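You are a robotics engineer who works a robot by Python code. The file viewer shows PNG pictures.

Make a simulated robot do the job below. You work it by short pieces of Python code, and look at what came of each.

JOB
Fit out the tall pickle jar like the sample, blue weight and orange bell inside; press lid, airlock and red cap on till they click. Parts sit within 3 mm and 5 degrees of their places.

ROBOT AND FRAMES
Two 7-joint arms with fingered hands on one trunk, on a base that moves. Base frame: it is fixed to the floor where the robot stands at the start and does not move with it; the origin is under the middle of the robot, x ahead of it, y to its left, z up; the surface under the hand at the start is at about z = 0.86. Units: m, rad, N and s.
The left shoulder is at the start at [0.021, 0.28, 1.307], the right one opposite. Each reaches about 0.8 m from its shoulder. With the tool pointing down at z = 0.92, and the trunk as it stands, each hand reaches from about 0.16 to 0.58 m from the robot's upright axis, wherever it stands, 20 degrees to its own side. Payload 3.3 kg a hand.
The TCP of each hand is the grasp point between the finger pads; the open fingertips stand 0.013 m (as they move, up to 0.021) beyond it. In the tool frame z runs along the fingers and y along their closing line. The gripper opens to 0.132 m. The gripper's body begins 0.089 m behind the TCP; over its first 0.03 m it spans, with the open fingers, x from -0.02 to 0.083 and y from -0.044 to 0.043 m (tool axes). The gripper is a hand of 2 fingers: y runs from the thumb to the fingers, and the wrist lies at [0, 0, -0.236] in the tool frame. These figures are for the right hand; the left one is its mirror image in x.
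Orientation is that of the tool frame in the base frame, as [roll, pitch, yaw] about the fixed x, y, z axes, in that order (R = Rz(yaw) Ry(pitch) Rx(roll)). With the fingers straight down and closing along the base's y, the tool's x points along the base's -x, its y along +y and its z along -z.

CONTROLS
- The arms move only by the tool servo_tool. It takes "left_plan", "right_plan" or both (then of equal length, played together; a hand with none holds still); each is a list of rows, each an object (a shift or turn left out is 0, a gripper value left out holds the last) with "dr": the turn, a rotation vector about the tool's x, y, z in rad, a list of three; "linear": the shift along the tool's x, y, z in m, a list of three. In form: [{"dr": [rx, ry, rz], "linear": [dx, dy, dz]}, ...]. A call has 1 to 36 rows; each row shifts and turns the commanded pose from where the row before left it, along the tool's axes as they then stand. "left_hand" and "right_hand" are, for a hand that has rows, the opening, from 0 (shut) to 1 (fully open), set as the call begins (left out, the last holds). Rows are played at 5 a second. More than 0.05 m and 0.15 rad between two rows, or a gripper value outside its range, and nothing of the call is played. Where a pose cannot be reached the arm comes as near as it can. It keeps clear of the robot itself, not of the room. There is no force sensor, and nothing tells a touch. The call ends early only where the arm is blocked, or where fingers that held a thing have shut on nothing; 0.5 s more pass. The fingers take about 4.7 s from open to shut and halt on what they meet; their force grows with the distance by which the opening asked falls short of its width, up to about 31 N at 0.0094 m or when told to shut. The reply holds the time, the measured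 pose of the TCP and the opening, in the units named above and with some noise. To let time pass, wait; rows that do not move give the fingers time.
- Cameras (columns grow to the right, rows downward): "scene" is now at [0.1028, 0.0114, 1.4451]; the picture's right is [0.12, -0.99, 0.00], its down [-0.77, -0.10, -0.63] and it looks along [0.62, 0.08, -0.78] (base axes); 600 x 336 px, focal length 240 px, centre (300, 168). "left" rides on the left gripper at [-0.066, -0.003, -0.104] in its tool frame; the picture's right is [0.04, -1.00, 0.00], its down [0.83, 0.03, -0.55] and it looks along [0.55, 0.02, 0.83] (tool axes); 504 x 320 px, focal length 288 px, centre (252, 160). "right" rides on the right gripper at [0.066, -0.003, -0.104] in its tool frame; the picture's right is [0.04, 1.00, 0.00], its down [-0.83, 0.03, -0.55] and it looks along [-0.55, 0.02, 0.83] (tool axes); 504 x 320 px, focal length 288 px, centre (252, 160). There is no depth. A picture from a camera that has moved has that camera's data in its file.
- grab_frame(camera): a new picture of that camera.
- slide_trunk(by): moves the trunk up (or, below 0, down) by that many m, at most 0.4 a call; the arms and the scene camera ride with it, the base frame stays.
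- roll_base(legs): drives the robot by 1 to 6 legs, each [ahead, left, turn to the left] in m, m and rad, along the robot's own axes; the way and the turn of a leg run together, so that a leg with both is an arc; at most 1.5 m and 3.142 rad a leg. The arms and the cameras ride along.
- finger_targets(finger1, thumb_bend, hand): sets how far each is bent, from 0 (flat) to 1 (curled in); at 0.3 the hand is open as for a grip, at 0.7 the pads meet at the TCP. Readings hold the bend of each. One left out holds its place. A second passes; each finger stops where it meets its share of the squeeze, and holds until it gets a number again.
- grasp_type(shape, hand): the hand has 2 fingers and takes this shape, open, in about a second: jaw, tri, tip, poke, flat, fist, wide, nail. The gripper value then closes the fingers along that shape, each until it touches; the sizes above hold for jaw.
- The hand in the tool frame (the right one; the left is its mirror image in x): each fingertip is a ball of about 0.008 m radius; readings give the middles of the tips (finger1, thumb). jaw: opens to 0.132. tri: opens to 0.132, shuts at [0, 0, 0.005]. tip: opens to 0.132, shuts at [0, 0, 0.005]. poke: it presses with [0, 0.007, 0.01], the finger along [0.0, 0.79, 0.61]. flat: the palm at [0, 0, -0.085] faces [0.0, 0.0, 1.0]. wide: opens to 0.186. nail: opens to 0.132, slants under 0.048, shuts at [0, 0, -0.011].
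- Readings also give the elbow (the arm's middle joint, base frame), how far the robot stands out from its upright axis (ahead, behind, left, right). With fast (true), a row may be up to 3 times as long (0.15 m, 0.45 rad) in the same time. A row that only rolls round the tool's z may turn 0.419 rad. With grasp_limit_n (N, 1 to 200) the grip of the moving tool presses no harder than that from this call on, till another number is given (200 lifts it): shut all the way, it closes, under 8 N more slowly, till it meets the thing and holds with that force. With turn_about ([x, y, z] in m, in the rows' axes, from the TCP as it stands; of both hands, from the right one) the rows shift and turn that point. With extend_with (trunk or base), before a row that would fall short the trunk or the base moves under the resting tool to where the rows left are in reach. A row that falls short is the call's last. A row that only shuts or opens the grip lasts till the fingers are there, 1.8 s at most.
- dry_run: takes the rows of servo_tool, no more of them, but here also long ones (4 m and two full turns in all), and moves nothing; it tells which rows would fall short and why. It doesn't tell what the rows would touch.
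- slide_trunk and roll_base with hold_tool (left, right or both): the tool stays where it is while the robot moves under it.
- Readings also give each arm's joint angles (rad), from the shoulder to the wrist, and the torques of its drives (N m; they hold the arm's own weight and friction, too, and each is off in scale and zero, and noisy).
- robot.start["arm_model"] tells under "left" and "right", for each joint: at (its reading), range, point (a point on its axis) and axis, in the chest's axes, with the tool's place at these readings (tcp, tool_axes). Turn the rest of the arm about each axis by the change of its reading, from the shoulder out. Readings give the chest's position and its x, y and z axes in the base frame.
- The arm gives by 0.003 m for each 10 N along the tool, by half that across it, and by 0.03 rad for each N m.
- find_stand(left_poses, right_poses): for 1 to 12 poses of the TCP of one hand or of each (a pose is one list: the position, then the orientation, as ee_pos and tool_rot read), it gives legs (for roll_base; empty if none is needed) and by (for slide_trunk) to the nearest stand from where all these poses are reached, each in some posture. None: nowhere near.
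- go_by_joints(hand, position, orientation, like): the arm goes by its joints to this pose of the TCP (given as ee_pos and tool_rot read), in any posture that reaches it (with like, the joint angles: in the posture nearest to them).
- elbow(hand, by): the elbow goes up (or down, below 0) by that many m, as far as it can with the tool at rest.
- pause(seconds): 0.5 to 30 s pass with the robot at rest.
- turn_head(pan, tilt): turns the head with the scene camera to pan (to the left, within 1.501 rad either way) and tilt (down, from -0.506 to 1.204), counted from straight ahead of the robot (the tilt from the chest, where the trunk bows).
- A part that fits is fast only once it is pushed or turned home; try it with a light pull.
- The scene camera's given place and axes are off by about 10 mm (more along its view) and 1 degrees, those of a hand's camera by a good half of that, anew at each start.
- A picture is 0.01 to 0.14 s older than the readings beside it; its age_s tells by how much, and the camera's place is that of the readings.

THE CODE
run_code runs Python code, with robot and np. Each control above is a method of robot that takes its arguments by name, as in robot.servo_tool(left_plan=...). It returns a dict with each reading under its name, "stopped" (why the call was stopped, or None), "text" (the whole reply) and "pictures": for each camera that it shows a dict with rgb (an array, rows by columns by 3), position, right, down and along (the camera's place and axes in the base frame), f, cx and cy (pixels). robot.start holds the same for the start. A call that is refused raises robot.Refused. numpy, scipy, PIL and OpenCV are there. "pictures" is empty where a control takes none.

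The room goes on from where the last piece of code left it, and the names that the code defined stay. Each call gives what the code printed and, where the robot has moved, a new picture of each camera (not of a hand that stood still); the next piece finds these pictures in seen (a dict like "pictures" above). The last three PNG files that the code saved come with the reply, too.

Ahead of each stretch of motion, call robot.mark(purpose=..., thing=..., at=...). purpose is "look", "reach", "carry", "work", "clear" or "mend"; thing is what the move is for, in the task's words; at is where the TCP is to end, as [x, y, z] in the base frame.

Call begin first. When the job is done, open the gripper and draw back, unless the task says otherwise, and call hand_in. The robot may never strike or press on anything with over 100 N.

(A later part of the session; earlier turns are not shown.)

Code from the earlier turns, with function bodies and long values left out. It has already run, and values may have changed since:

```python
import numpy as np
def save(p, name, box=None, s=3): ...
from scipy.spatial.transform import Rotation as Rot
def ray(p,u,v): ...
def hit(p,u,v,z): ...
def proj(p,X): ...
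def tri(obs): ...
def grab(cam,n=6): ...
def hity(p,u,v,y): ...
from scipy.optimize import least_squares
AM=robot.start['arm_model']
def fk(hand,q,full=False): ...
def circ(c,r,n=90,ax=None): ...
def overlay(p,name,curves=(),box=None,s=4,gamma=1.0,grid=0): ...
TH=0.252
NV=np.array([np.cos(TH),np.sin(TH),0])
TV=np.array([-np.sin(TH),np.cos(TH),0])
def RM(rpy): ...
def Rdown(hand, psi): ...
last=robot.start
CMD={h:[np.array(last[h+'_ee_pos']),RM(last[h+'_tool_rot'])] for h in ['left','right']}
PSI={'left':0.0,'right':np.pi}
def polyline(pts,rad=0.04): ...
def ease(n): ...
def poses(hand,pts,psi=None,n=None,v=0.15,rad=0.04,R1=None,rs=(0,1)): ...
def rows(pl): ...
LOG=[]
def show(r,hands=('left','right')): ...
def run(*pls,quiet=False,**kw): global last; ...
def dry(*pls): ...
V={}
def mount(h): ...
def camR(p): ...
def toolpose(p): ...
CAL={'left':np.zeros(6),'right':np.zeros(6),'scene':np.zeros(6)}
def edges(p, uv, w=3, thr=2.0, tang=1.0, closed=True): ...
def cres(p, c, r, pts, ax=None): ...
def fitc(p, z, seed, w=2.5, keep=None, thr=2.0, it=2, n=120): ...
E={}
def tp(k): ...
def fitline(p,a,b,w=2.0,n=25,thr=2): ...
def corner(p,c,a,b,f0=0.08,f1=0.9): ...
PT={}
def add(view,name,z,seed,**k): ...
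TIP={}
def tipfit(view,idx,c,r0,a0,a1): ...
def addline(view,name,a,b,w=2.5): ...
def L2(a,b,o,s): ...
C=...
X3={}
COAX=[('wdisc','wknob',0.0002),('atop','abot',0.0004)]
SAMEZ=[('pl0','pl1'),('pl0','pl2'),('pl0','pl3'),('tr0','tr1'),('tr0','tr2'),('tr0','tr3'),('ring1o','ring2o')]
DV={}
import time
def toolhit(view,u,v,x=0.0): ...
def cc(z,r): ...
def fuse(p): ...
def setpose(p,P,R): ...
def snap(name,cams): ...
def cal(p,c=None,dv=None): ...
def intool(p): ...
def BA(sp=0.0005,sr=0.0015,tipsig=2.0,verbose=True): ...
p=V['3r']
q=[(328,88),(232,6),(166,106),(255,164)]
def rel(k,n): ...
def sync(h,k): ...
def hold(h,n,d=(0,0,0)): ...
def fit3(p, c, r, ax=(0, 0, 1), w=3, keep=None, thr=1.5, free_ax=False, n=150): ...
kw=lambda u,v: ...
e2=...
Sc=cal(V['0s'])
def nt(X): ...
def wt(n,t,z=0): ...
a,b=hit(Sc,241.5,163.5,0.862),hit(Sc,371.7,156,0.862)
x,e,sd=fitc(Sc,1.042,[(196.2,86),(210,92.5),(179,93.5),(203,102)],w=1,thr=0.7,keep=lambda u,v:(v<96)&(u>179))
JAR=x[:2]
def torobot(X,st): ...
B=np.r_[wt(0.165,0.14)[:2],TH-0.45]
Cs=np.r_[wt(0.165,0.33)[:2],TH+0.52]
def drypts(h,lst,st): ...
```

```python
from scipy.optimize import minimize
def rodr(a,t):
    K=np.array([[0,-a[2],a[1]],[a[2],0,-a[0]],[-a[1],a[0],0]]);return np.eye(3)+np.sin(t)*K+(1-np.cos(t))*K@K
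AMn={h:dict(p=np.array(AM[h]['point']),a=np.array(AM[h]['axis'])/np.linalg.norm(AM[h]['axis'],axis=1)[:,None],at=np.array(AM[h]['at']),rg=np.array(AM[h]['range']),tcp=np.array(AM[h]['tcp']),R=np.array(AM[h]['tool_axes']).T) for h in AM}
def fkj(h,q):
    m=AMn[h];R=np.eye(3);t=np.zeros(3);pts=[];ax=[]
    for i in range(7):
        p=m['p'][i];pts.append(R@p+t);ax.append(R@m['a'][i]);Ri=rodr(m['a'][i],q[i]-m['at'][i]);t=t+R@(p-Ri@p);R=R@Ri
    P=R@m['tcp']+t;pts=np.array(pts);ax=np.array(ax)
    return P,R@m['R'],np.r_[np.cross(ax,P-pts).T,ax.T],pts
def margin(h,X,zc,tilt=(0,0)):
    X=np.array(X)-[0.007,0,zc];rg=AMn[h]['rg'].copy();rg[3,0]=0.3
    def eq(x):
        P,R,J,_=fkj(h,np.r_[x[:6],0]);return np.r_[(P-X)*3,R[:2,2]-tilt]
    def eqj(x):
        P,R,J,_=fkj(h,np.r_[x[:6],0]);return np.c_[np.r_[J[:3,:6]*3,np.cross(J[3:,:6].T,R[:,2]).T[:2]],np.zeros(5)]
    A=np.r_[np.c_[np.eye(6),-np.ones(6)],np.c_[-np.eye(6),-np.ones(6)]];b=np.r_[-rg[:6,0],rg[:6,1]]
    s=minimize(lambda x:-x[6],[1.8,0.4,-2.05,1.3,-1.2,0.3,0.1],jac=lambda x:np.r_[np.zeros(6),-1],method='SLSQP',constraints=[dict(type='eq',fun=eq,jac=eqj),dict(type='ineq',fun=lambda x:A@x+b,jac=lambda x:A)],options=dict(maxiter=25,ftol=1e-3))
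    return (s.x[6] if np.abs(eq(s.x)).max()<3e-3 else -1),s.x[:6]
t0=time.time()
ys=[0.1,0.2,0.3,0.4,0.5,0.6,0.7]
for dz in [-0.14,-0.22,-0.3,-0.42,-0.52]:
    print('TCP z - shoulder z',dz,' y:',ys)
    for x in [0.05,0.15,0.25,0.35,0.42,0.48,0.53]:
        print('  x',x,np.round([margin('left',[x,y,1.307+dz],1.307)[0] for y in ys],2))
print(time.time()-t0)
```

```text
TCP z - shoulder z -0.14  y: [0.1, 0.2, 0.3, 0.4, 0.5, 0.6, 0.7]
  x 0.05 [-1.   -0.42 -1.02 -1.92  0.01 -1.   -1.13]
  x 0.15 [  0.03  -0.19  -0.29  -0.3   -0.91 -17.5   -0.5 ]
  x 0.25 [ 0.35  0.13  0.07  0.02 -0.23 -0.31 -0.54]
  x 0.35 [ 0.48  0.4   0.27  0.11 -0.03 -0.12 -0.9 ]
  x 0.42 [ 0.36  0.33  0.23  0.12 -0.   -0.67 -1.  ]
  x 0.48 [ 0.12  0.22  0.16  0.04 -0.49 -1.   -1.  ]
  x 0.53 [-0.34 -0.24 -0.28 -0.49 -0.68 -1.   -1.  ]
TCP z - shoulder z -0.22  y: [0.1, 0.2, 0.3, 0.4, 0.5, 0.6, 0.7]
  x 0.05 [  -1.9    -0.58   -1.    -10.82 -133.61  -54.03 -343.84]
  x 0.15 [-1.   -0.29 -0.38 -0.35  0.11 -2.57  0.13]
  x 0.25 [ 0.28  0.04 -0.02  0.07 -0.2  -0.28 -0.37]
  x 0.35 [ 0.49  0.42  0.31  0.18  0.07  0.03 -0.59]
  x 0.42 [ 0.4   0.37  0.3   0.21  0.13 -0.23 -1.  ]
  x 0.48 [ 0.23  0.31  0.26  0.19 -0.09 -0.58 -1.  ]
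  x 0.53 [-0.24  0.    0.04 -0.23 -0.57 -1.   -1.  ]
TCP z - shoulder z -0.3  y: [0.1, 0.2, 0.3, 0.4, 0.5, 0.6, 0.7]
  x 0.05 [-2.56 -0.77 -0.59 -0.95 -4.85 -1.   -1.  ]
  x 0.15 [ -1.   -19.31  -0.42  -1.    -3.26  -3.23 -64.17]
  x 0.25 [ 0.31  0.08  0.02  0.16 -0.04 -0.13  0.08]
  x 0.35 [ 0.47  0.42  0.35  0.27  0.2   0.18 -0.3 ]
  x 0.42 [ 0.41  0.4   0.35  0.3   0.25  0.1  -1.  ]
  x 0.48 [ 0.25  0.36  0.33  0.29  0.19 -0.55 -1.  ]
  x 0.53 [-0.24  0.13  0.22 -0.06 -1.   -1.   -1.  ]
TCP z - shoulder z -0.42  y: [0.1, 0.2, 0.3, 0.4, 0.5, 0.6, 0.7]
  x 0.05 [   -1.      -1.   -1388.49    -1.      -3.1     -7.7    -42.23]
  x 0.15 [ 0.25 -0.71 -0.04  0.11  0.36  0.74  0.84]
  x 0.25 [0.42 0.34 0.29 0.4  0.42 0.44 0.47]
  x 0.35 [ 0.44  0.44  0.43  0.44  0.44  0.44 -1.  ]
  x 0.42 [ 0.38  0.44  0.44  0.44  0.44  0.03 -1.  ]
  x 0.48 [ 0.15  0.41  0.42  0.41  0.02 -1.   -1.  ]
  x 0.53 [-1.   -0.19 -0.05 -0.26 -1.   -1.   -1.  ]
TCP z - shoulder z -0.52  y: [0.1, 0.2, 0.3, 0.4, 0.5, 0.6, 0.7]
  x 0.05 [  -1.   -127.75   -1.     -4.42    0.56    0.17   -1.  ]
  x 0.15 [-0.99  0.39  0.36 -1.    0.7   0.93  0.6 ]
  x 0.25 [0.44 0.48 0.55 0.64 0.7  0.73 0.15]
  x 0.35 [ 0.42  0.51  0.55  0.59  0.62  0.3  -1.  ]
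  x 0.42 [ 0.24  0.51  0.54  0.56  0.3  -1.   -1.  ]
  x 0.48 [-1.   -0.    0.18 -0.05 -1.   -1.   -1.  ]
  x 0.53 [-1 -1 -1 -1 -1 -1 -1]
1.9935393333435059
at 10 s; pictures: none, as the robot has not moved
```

```python
robot.mark(purpose='carry',thing='blue weight (left hand); the airlock rides along in the right hand',at=[float(JAR[0]),float(JAR[1]),1.035])
pL=poses('left',[CMD['left'][0]+[0,0,0.12],[0.40,0.30,1.07]],psi=2.5,n=12,rad=0.06)
pR=poses('right',[CMD['right'][0]+[0,0,0.09],[0.345,-0.275,1.10]],psi=np.pi-0.9,n=12,rad=0.045)
dry(pL,pR)
r=run(pL,pR)
snap('5',['left','right','scene'])
x,e,sd=fit3(intool(V['5l']),[0.0005,0,0.023],0.040,keep=kw,w=4,free_ax=True);print(x,sd)
overlay(V['5l'],'a.png',[e],(120,30,400,240),5,grid=10,gamma=0.7)
overlay(V['5r'],'b.png',[],(150,60,340,230),7,grid=10,gamma=0.7)
print(proj(cal(V['5s']),CMD['right'][0]))
overlay(V['5s'],'c.png',[],(480,130,600,270),8,grid=10,gamma=0.7)
```

```text
every row is in reach
left fingertips at the last pose, as now bent (base frame): [[0.39, 0.286, 1.065], [0.411, 0.314, 1.066]]
right fingertips at the last pose, as now bent (base frame): [[0.363, -0.261, 1.094], [0.327, -0.29, 1.095]]
t 13.3 stopped None base [-0.0005, 0.0013, -0.002] chest [0.0057, 0.0009, 1.306]
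  left [0.4005, 0.3004, 1.0705] [-3.136, 0.001, -0.65] err [0.0005 0.0004 0.0005] [ 0.0051 -0.0026 -0.0084] gap 0.0199 
    q [2.1, 0.637, -2.108, 1.787, -1.281, 0.353, 0.44] tq [11.82, -2.42, 6.09, -2.0, 0.0, 0.07, 0.17] tips [[0.0004, 0.0186, 0.0052], [0.0002, -0.017, 0.0038]] elbow [0.2421, 0.4348, 1.421]
  right [0.3454, -0.2761, 1.1001] [-3.139, 0.005, 2.245] err [ 0.0004 -0.0011  0.0001] [-0.0055 -0.0011  0.0034] gap 0.0319 
    q [2.244, 0.667, -2.08, 2.086, -1.262, 0.405, 2.244] tq [13.18, -0.81, 3.92, -3.67, 0.07, -0.02, -0.25] tips [[0.0006, 0.023, 0.0047], [0.0001, -0.0233, 0.0043]] elbow [0.2228, -0.442, 1.4467]
[ 0.0003  0.0001  0.0214 -0.0197  0.0127] 0.38688952497195717
[489.9694 198.2582]
at 13 s; pictures: scene, right, left, a.png, b.png, c.png
```

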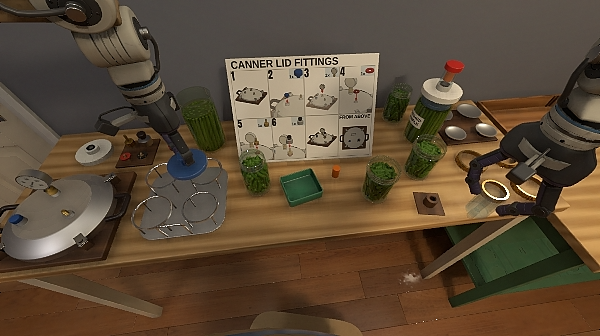

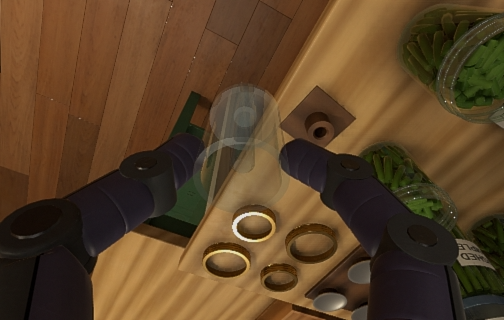

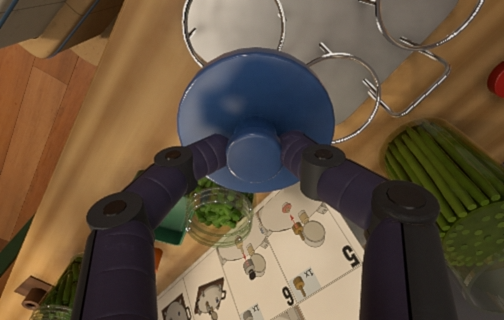

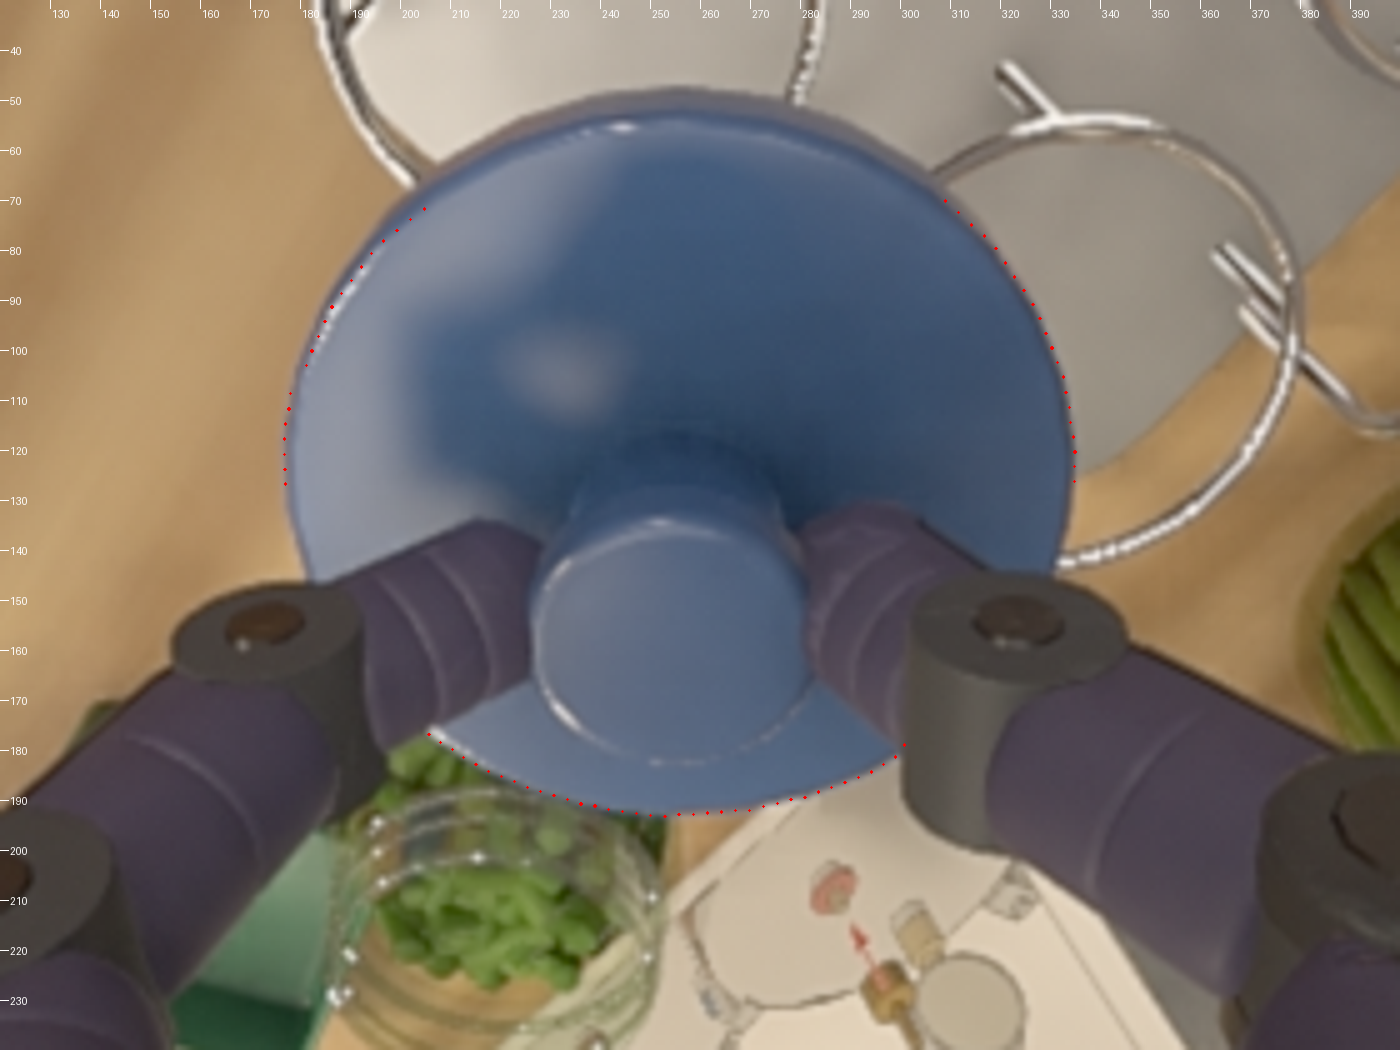

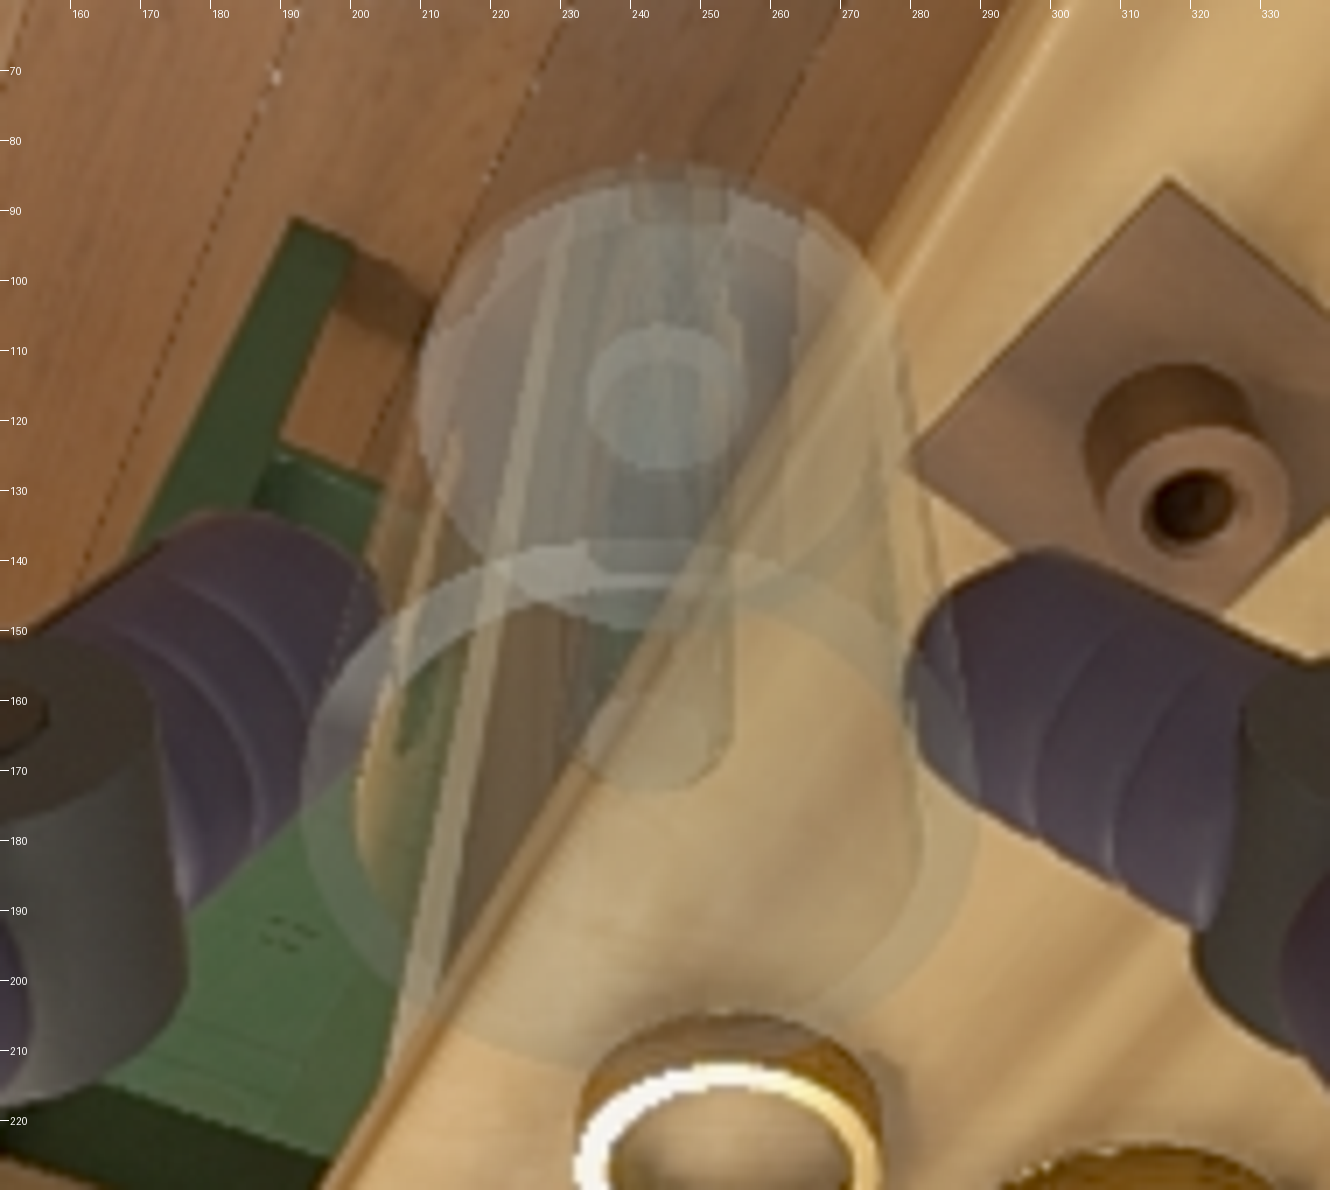

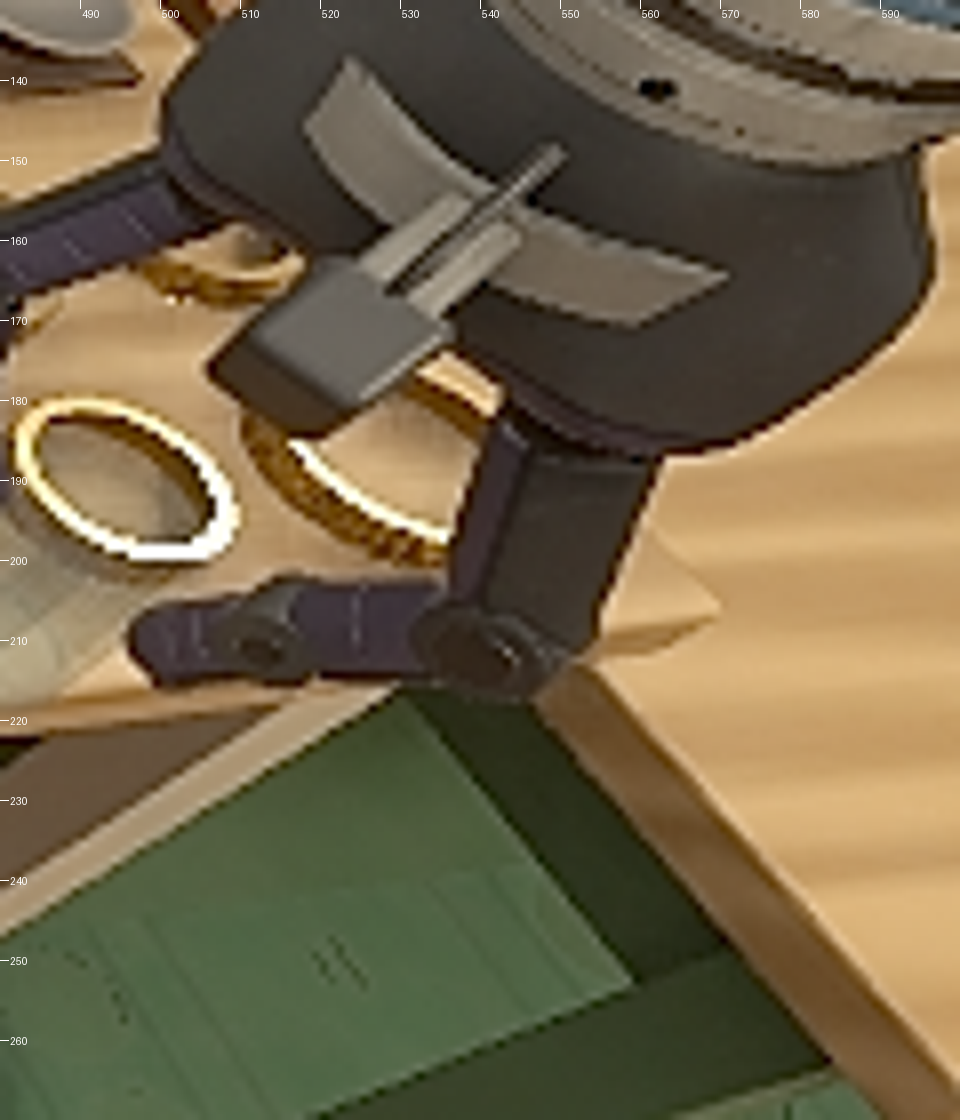

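```python
def leg(target):
    b=np.array(last['robot x, y, heading']);d=torobot([target[0],target[1],0],b)[:2];th=target[2]-b[2]
    Vm=np.eye(2) if abs(th)<1e-6 else np.array([[np.sin(th),-(1-np.cos(th))],[1-np.cos(th),np.sin(th)]])/th
    return [float(v) for v in np.linalg.solve(Vm,d)]+[float(th)]
def resync(r):
    global last
    last=r;LOG.append(r)
    for h in ['left','right']:
        R=RM(r[h+'_tool_rot']);CMD[h]=[np.array(r[h+'_ee_pos']),R]
        c=R[:,0]*(1 if h=='right' else -1);a=np.arctan2(c[1],c[0]);PSI[h]+=(a-PSI[h]+np.pi)%(2*np.pi)-np.pi
    show(r)
B=np.r_[wt(0.168,0.155)[:2],TH-0.45]
r=robot.slide_trunk(by=0.06);resync(r)
if not r['stopped']:
    r=robot.roll_base(legs=[leg(B)]);resync(r);print(B,r['text'][:200])
snap('6',['left','right','scene'])
JC=[circ([*JAR,1.042],0.049),circ([*JAR,0.862],0.049)]
overlay(cal(V['6l']),'a.png',JC,s=3,grid=20,gamma=0.7)
overlay(cal(V['6s']),'b.png',JC+[circ([0.5392,0.748,0.879],0.0525)],s=3,grid=20,gamma=0.7)
overlay(cal(V['5s']),'c.png',JC,(160,70,240,160),s=12,grid=10,gamma=0.7)
```

```text
t 14.6 stopped None base [-0.0005, 0.0013, -0.002] chest [0.006, 0.0003, 1.3661]
  left [0.4013, 0.2997, 1.1286] [-3.136, 0.001, -0.65] err [0. 0. 0.] [0. 0. 0.] gap 0.0199 
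    q [1.958, 0.677, -1.88, 1.749, -1.459, 0.274, 0.391] tq [12.67, -1.58, 6.77, -1.43, -0.06, 0.14, 0.2] tips [[0.0004, 0.0186, 0.0052], [0.0002, -0.017, 0.0038]] elbow [0.2497, 0.4446, 1.4508]
  right [0.3449, -0.2756, 1.1583] [-3.139, 0.003, 2.245] err [0. 0. 0.] [0. 0. 0.] gap 0.0319 
    q [2.073, 0.714, -1.834, 2.063, -1.461, 0.358, 2.215] tq [14.51, -0.69, 4.37, -2.7, 0.09, 0.12, -0.16] tips [[0.0006, 0.023, 0.0047], [0.0001, -0.0233, 0.0043]] elbow [0.2348, -0.449, 1.4742]
t 16.4 stopped None base [0.1238, 0.1917, -0.193] chest [0.1281, 0.1902, 1.3647]
  left [0.5732, 0.4064, 1.1311] [-3.137, 0.0, -0.844] err [0. 0. 0.] [0. 0. 0.] gap 0.0199 
    q [1.962, 0.677, -1.876, 1.754, -1.463, 0.278, 0.396] tq [11.69, -1.24, 5.91, -1.7, 0.02, 0.0, 0.2] tips [[0.0004, 0.0186, 0.0052], [0.0002, -0.017, 0.0038]] elbow [0.4559, 0.5763, 1.4519]
  right [0.4066, -0.1474, 1.1589] [3.14, 0.004, 2.049] err [0. 0. 0.] [0. 0. 0.] gap 0.0319 
    q [2.077, 0.717, -1.833, 2.07, -1.463, 0.358, 2.218] tq [13.5, -1.44, 4.23, -2.98, 0.21, 0.13, -0.15] tips [[0.0006, 0.023, 0.0047], [0.0001, -0.0233, 0.0043]] elbow [0.2624, -0.2956, 1.4761]
[ 0.124  0.192 -0.198] t: 16.4
left_ee_pos: [0.5732, 0.4064, 1.1311]
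left_tool_rot: [-3.137, 0.0, -0.844]
left_finger_gap: 0.0199
left_shape: jaw
left_bend: [0.64, 0.65]
left_fingertips: [[0.0004, 0.0186, 0.0052], [0.0002,
at 16 s; pictures: scene, right, left, a.png, b.png, c.png
```

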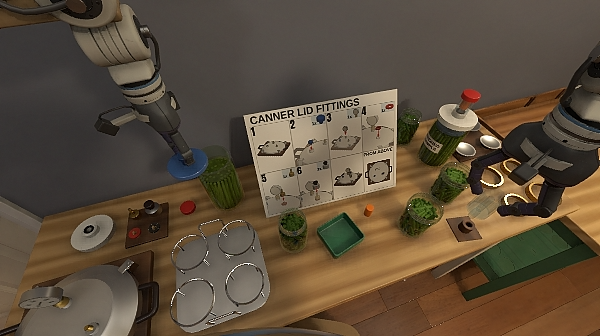

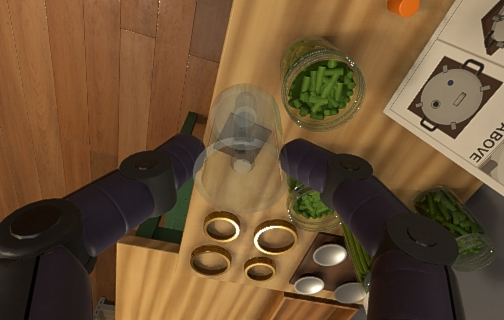

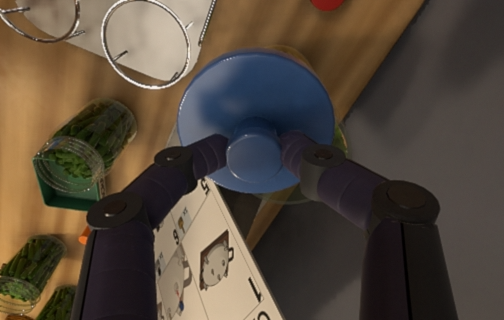

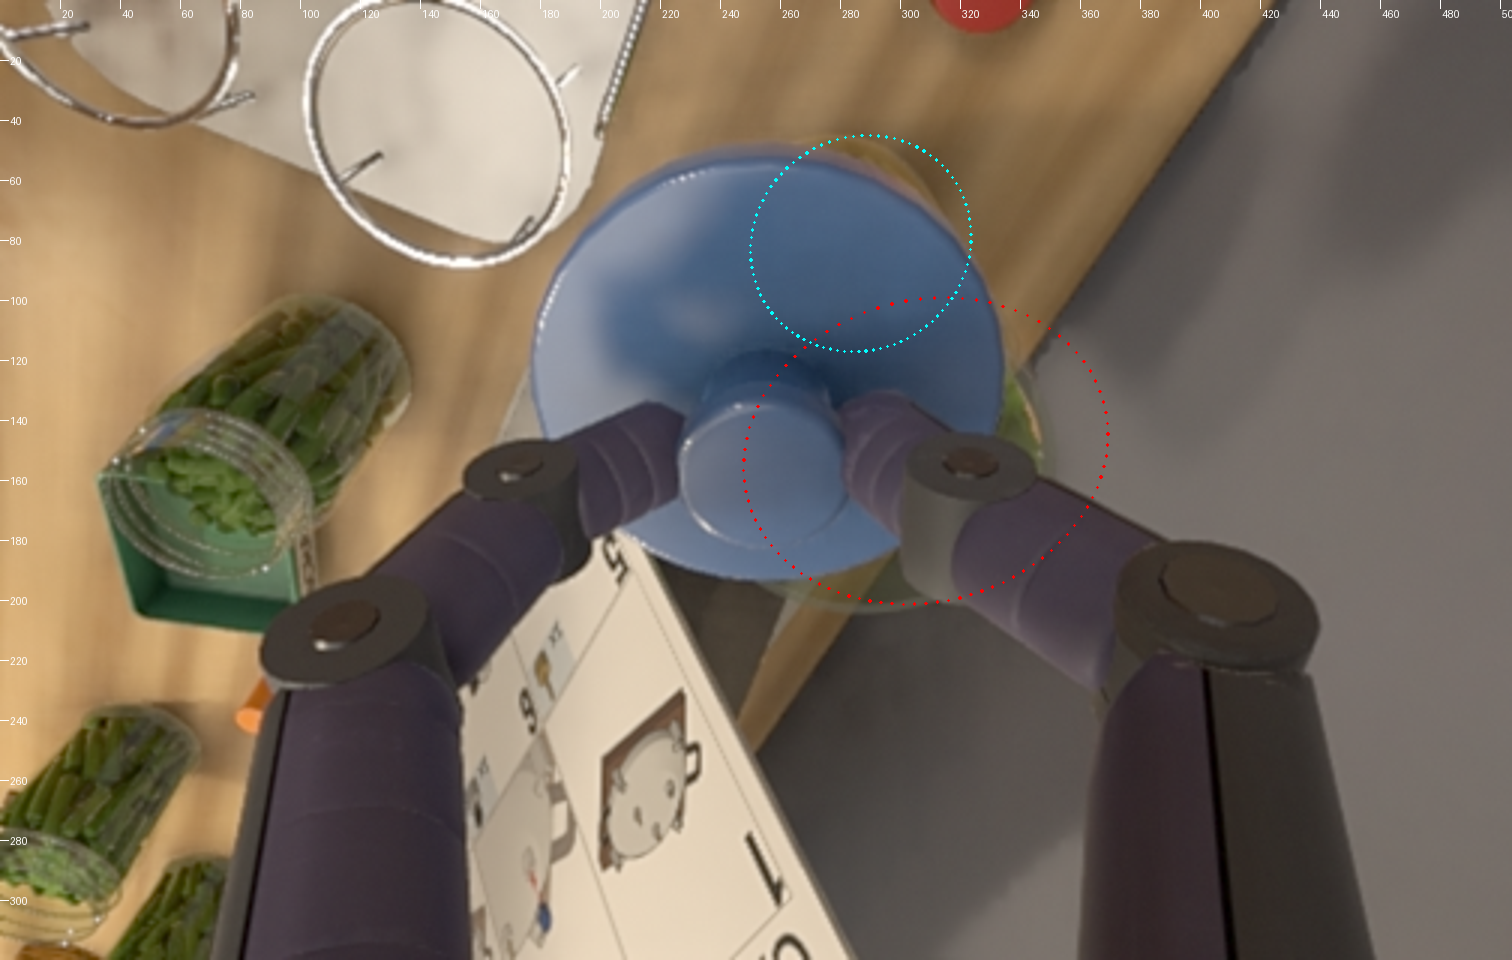

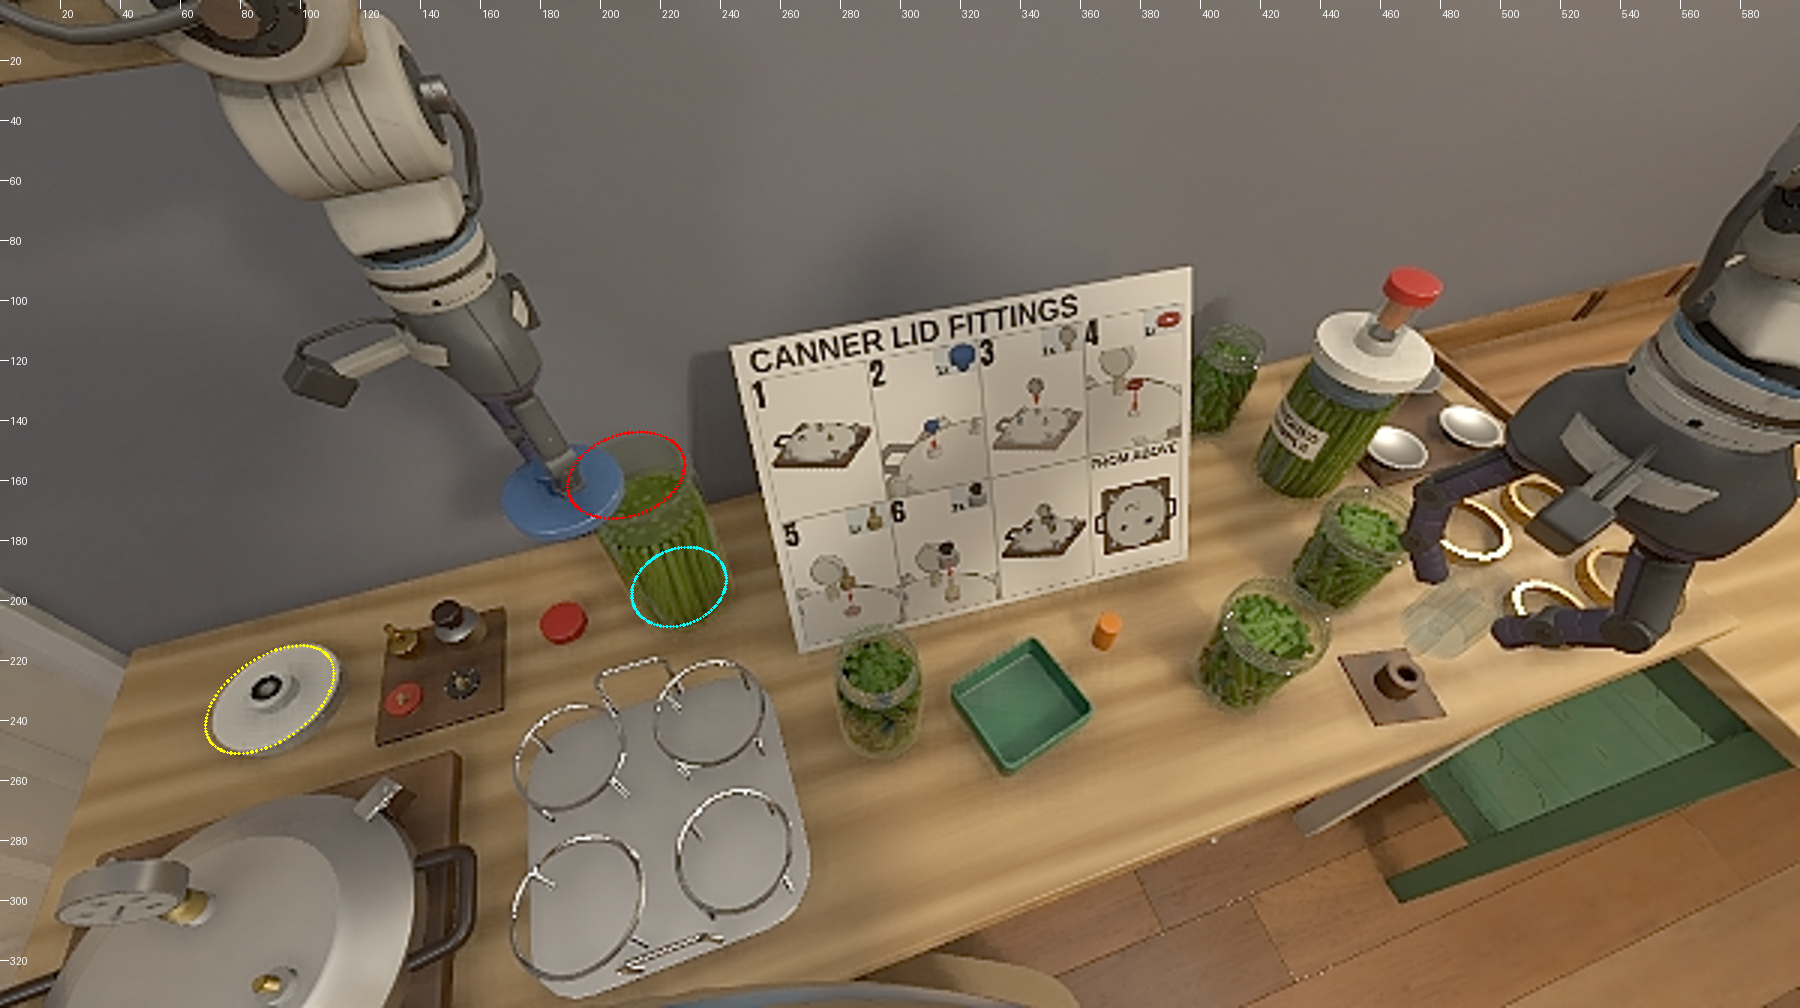

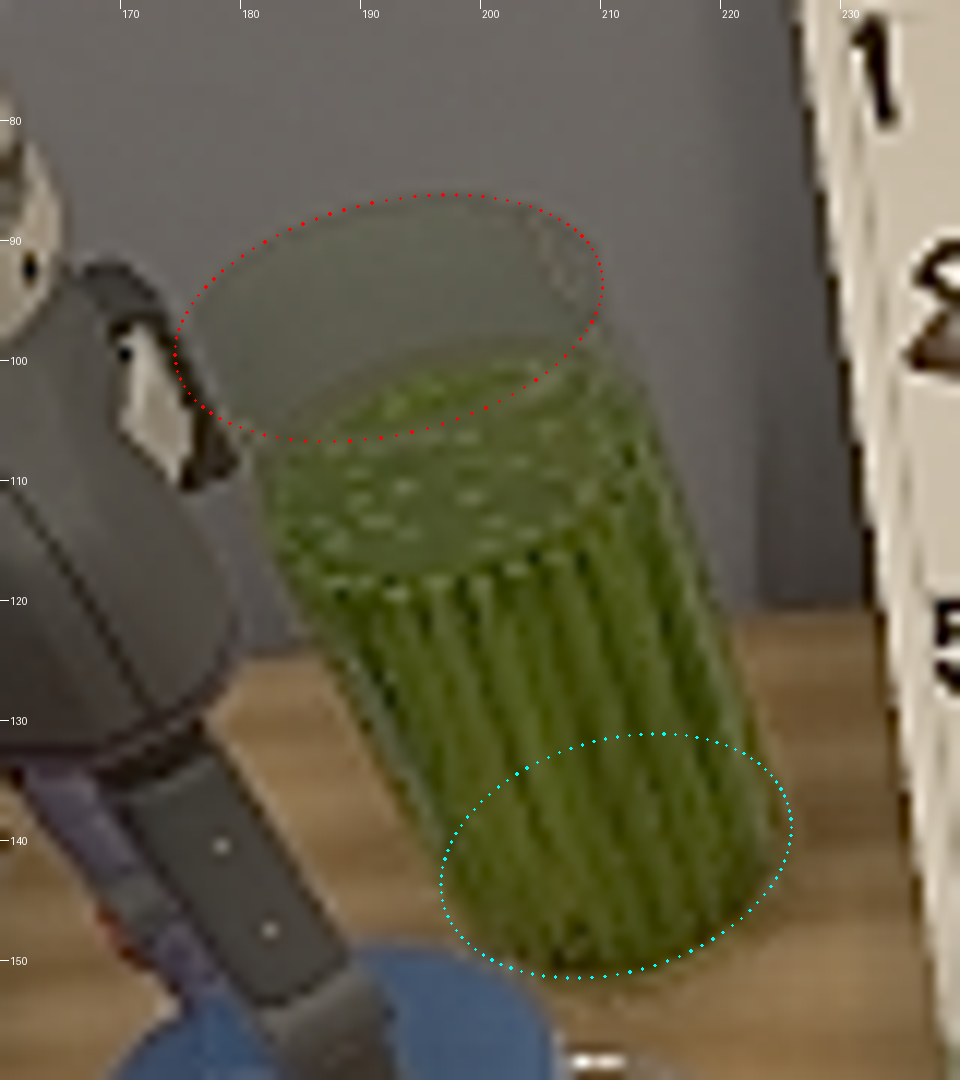

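```python
J0=np.array([0.631,0.377])
JC=[circ([*J0,1.044],0.049),circ([*J0,0.862],0.049),circ([*J0,1.002],0.045)]
overlay(cal(V['6l']),'a.png',JC,(220,0,400,220),s=6,grid=10,gamma=0.6)
overlay(cal(V['5l']),'b.png',JC,(140,40,504,320),s=4,grid=10,gamma=0.6)
overlay(cal(V['6s']),'c.png',JC,(160,105,400,265),s=7,grid=10,gamma=0.7)
```

```text
at 16 s; pictures: a.png, b.png, c.png
```

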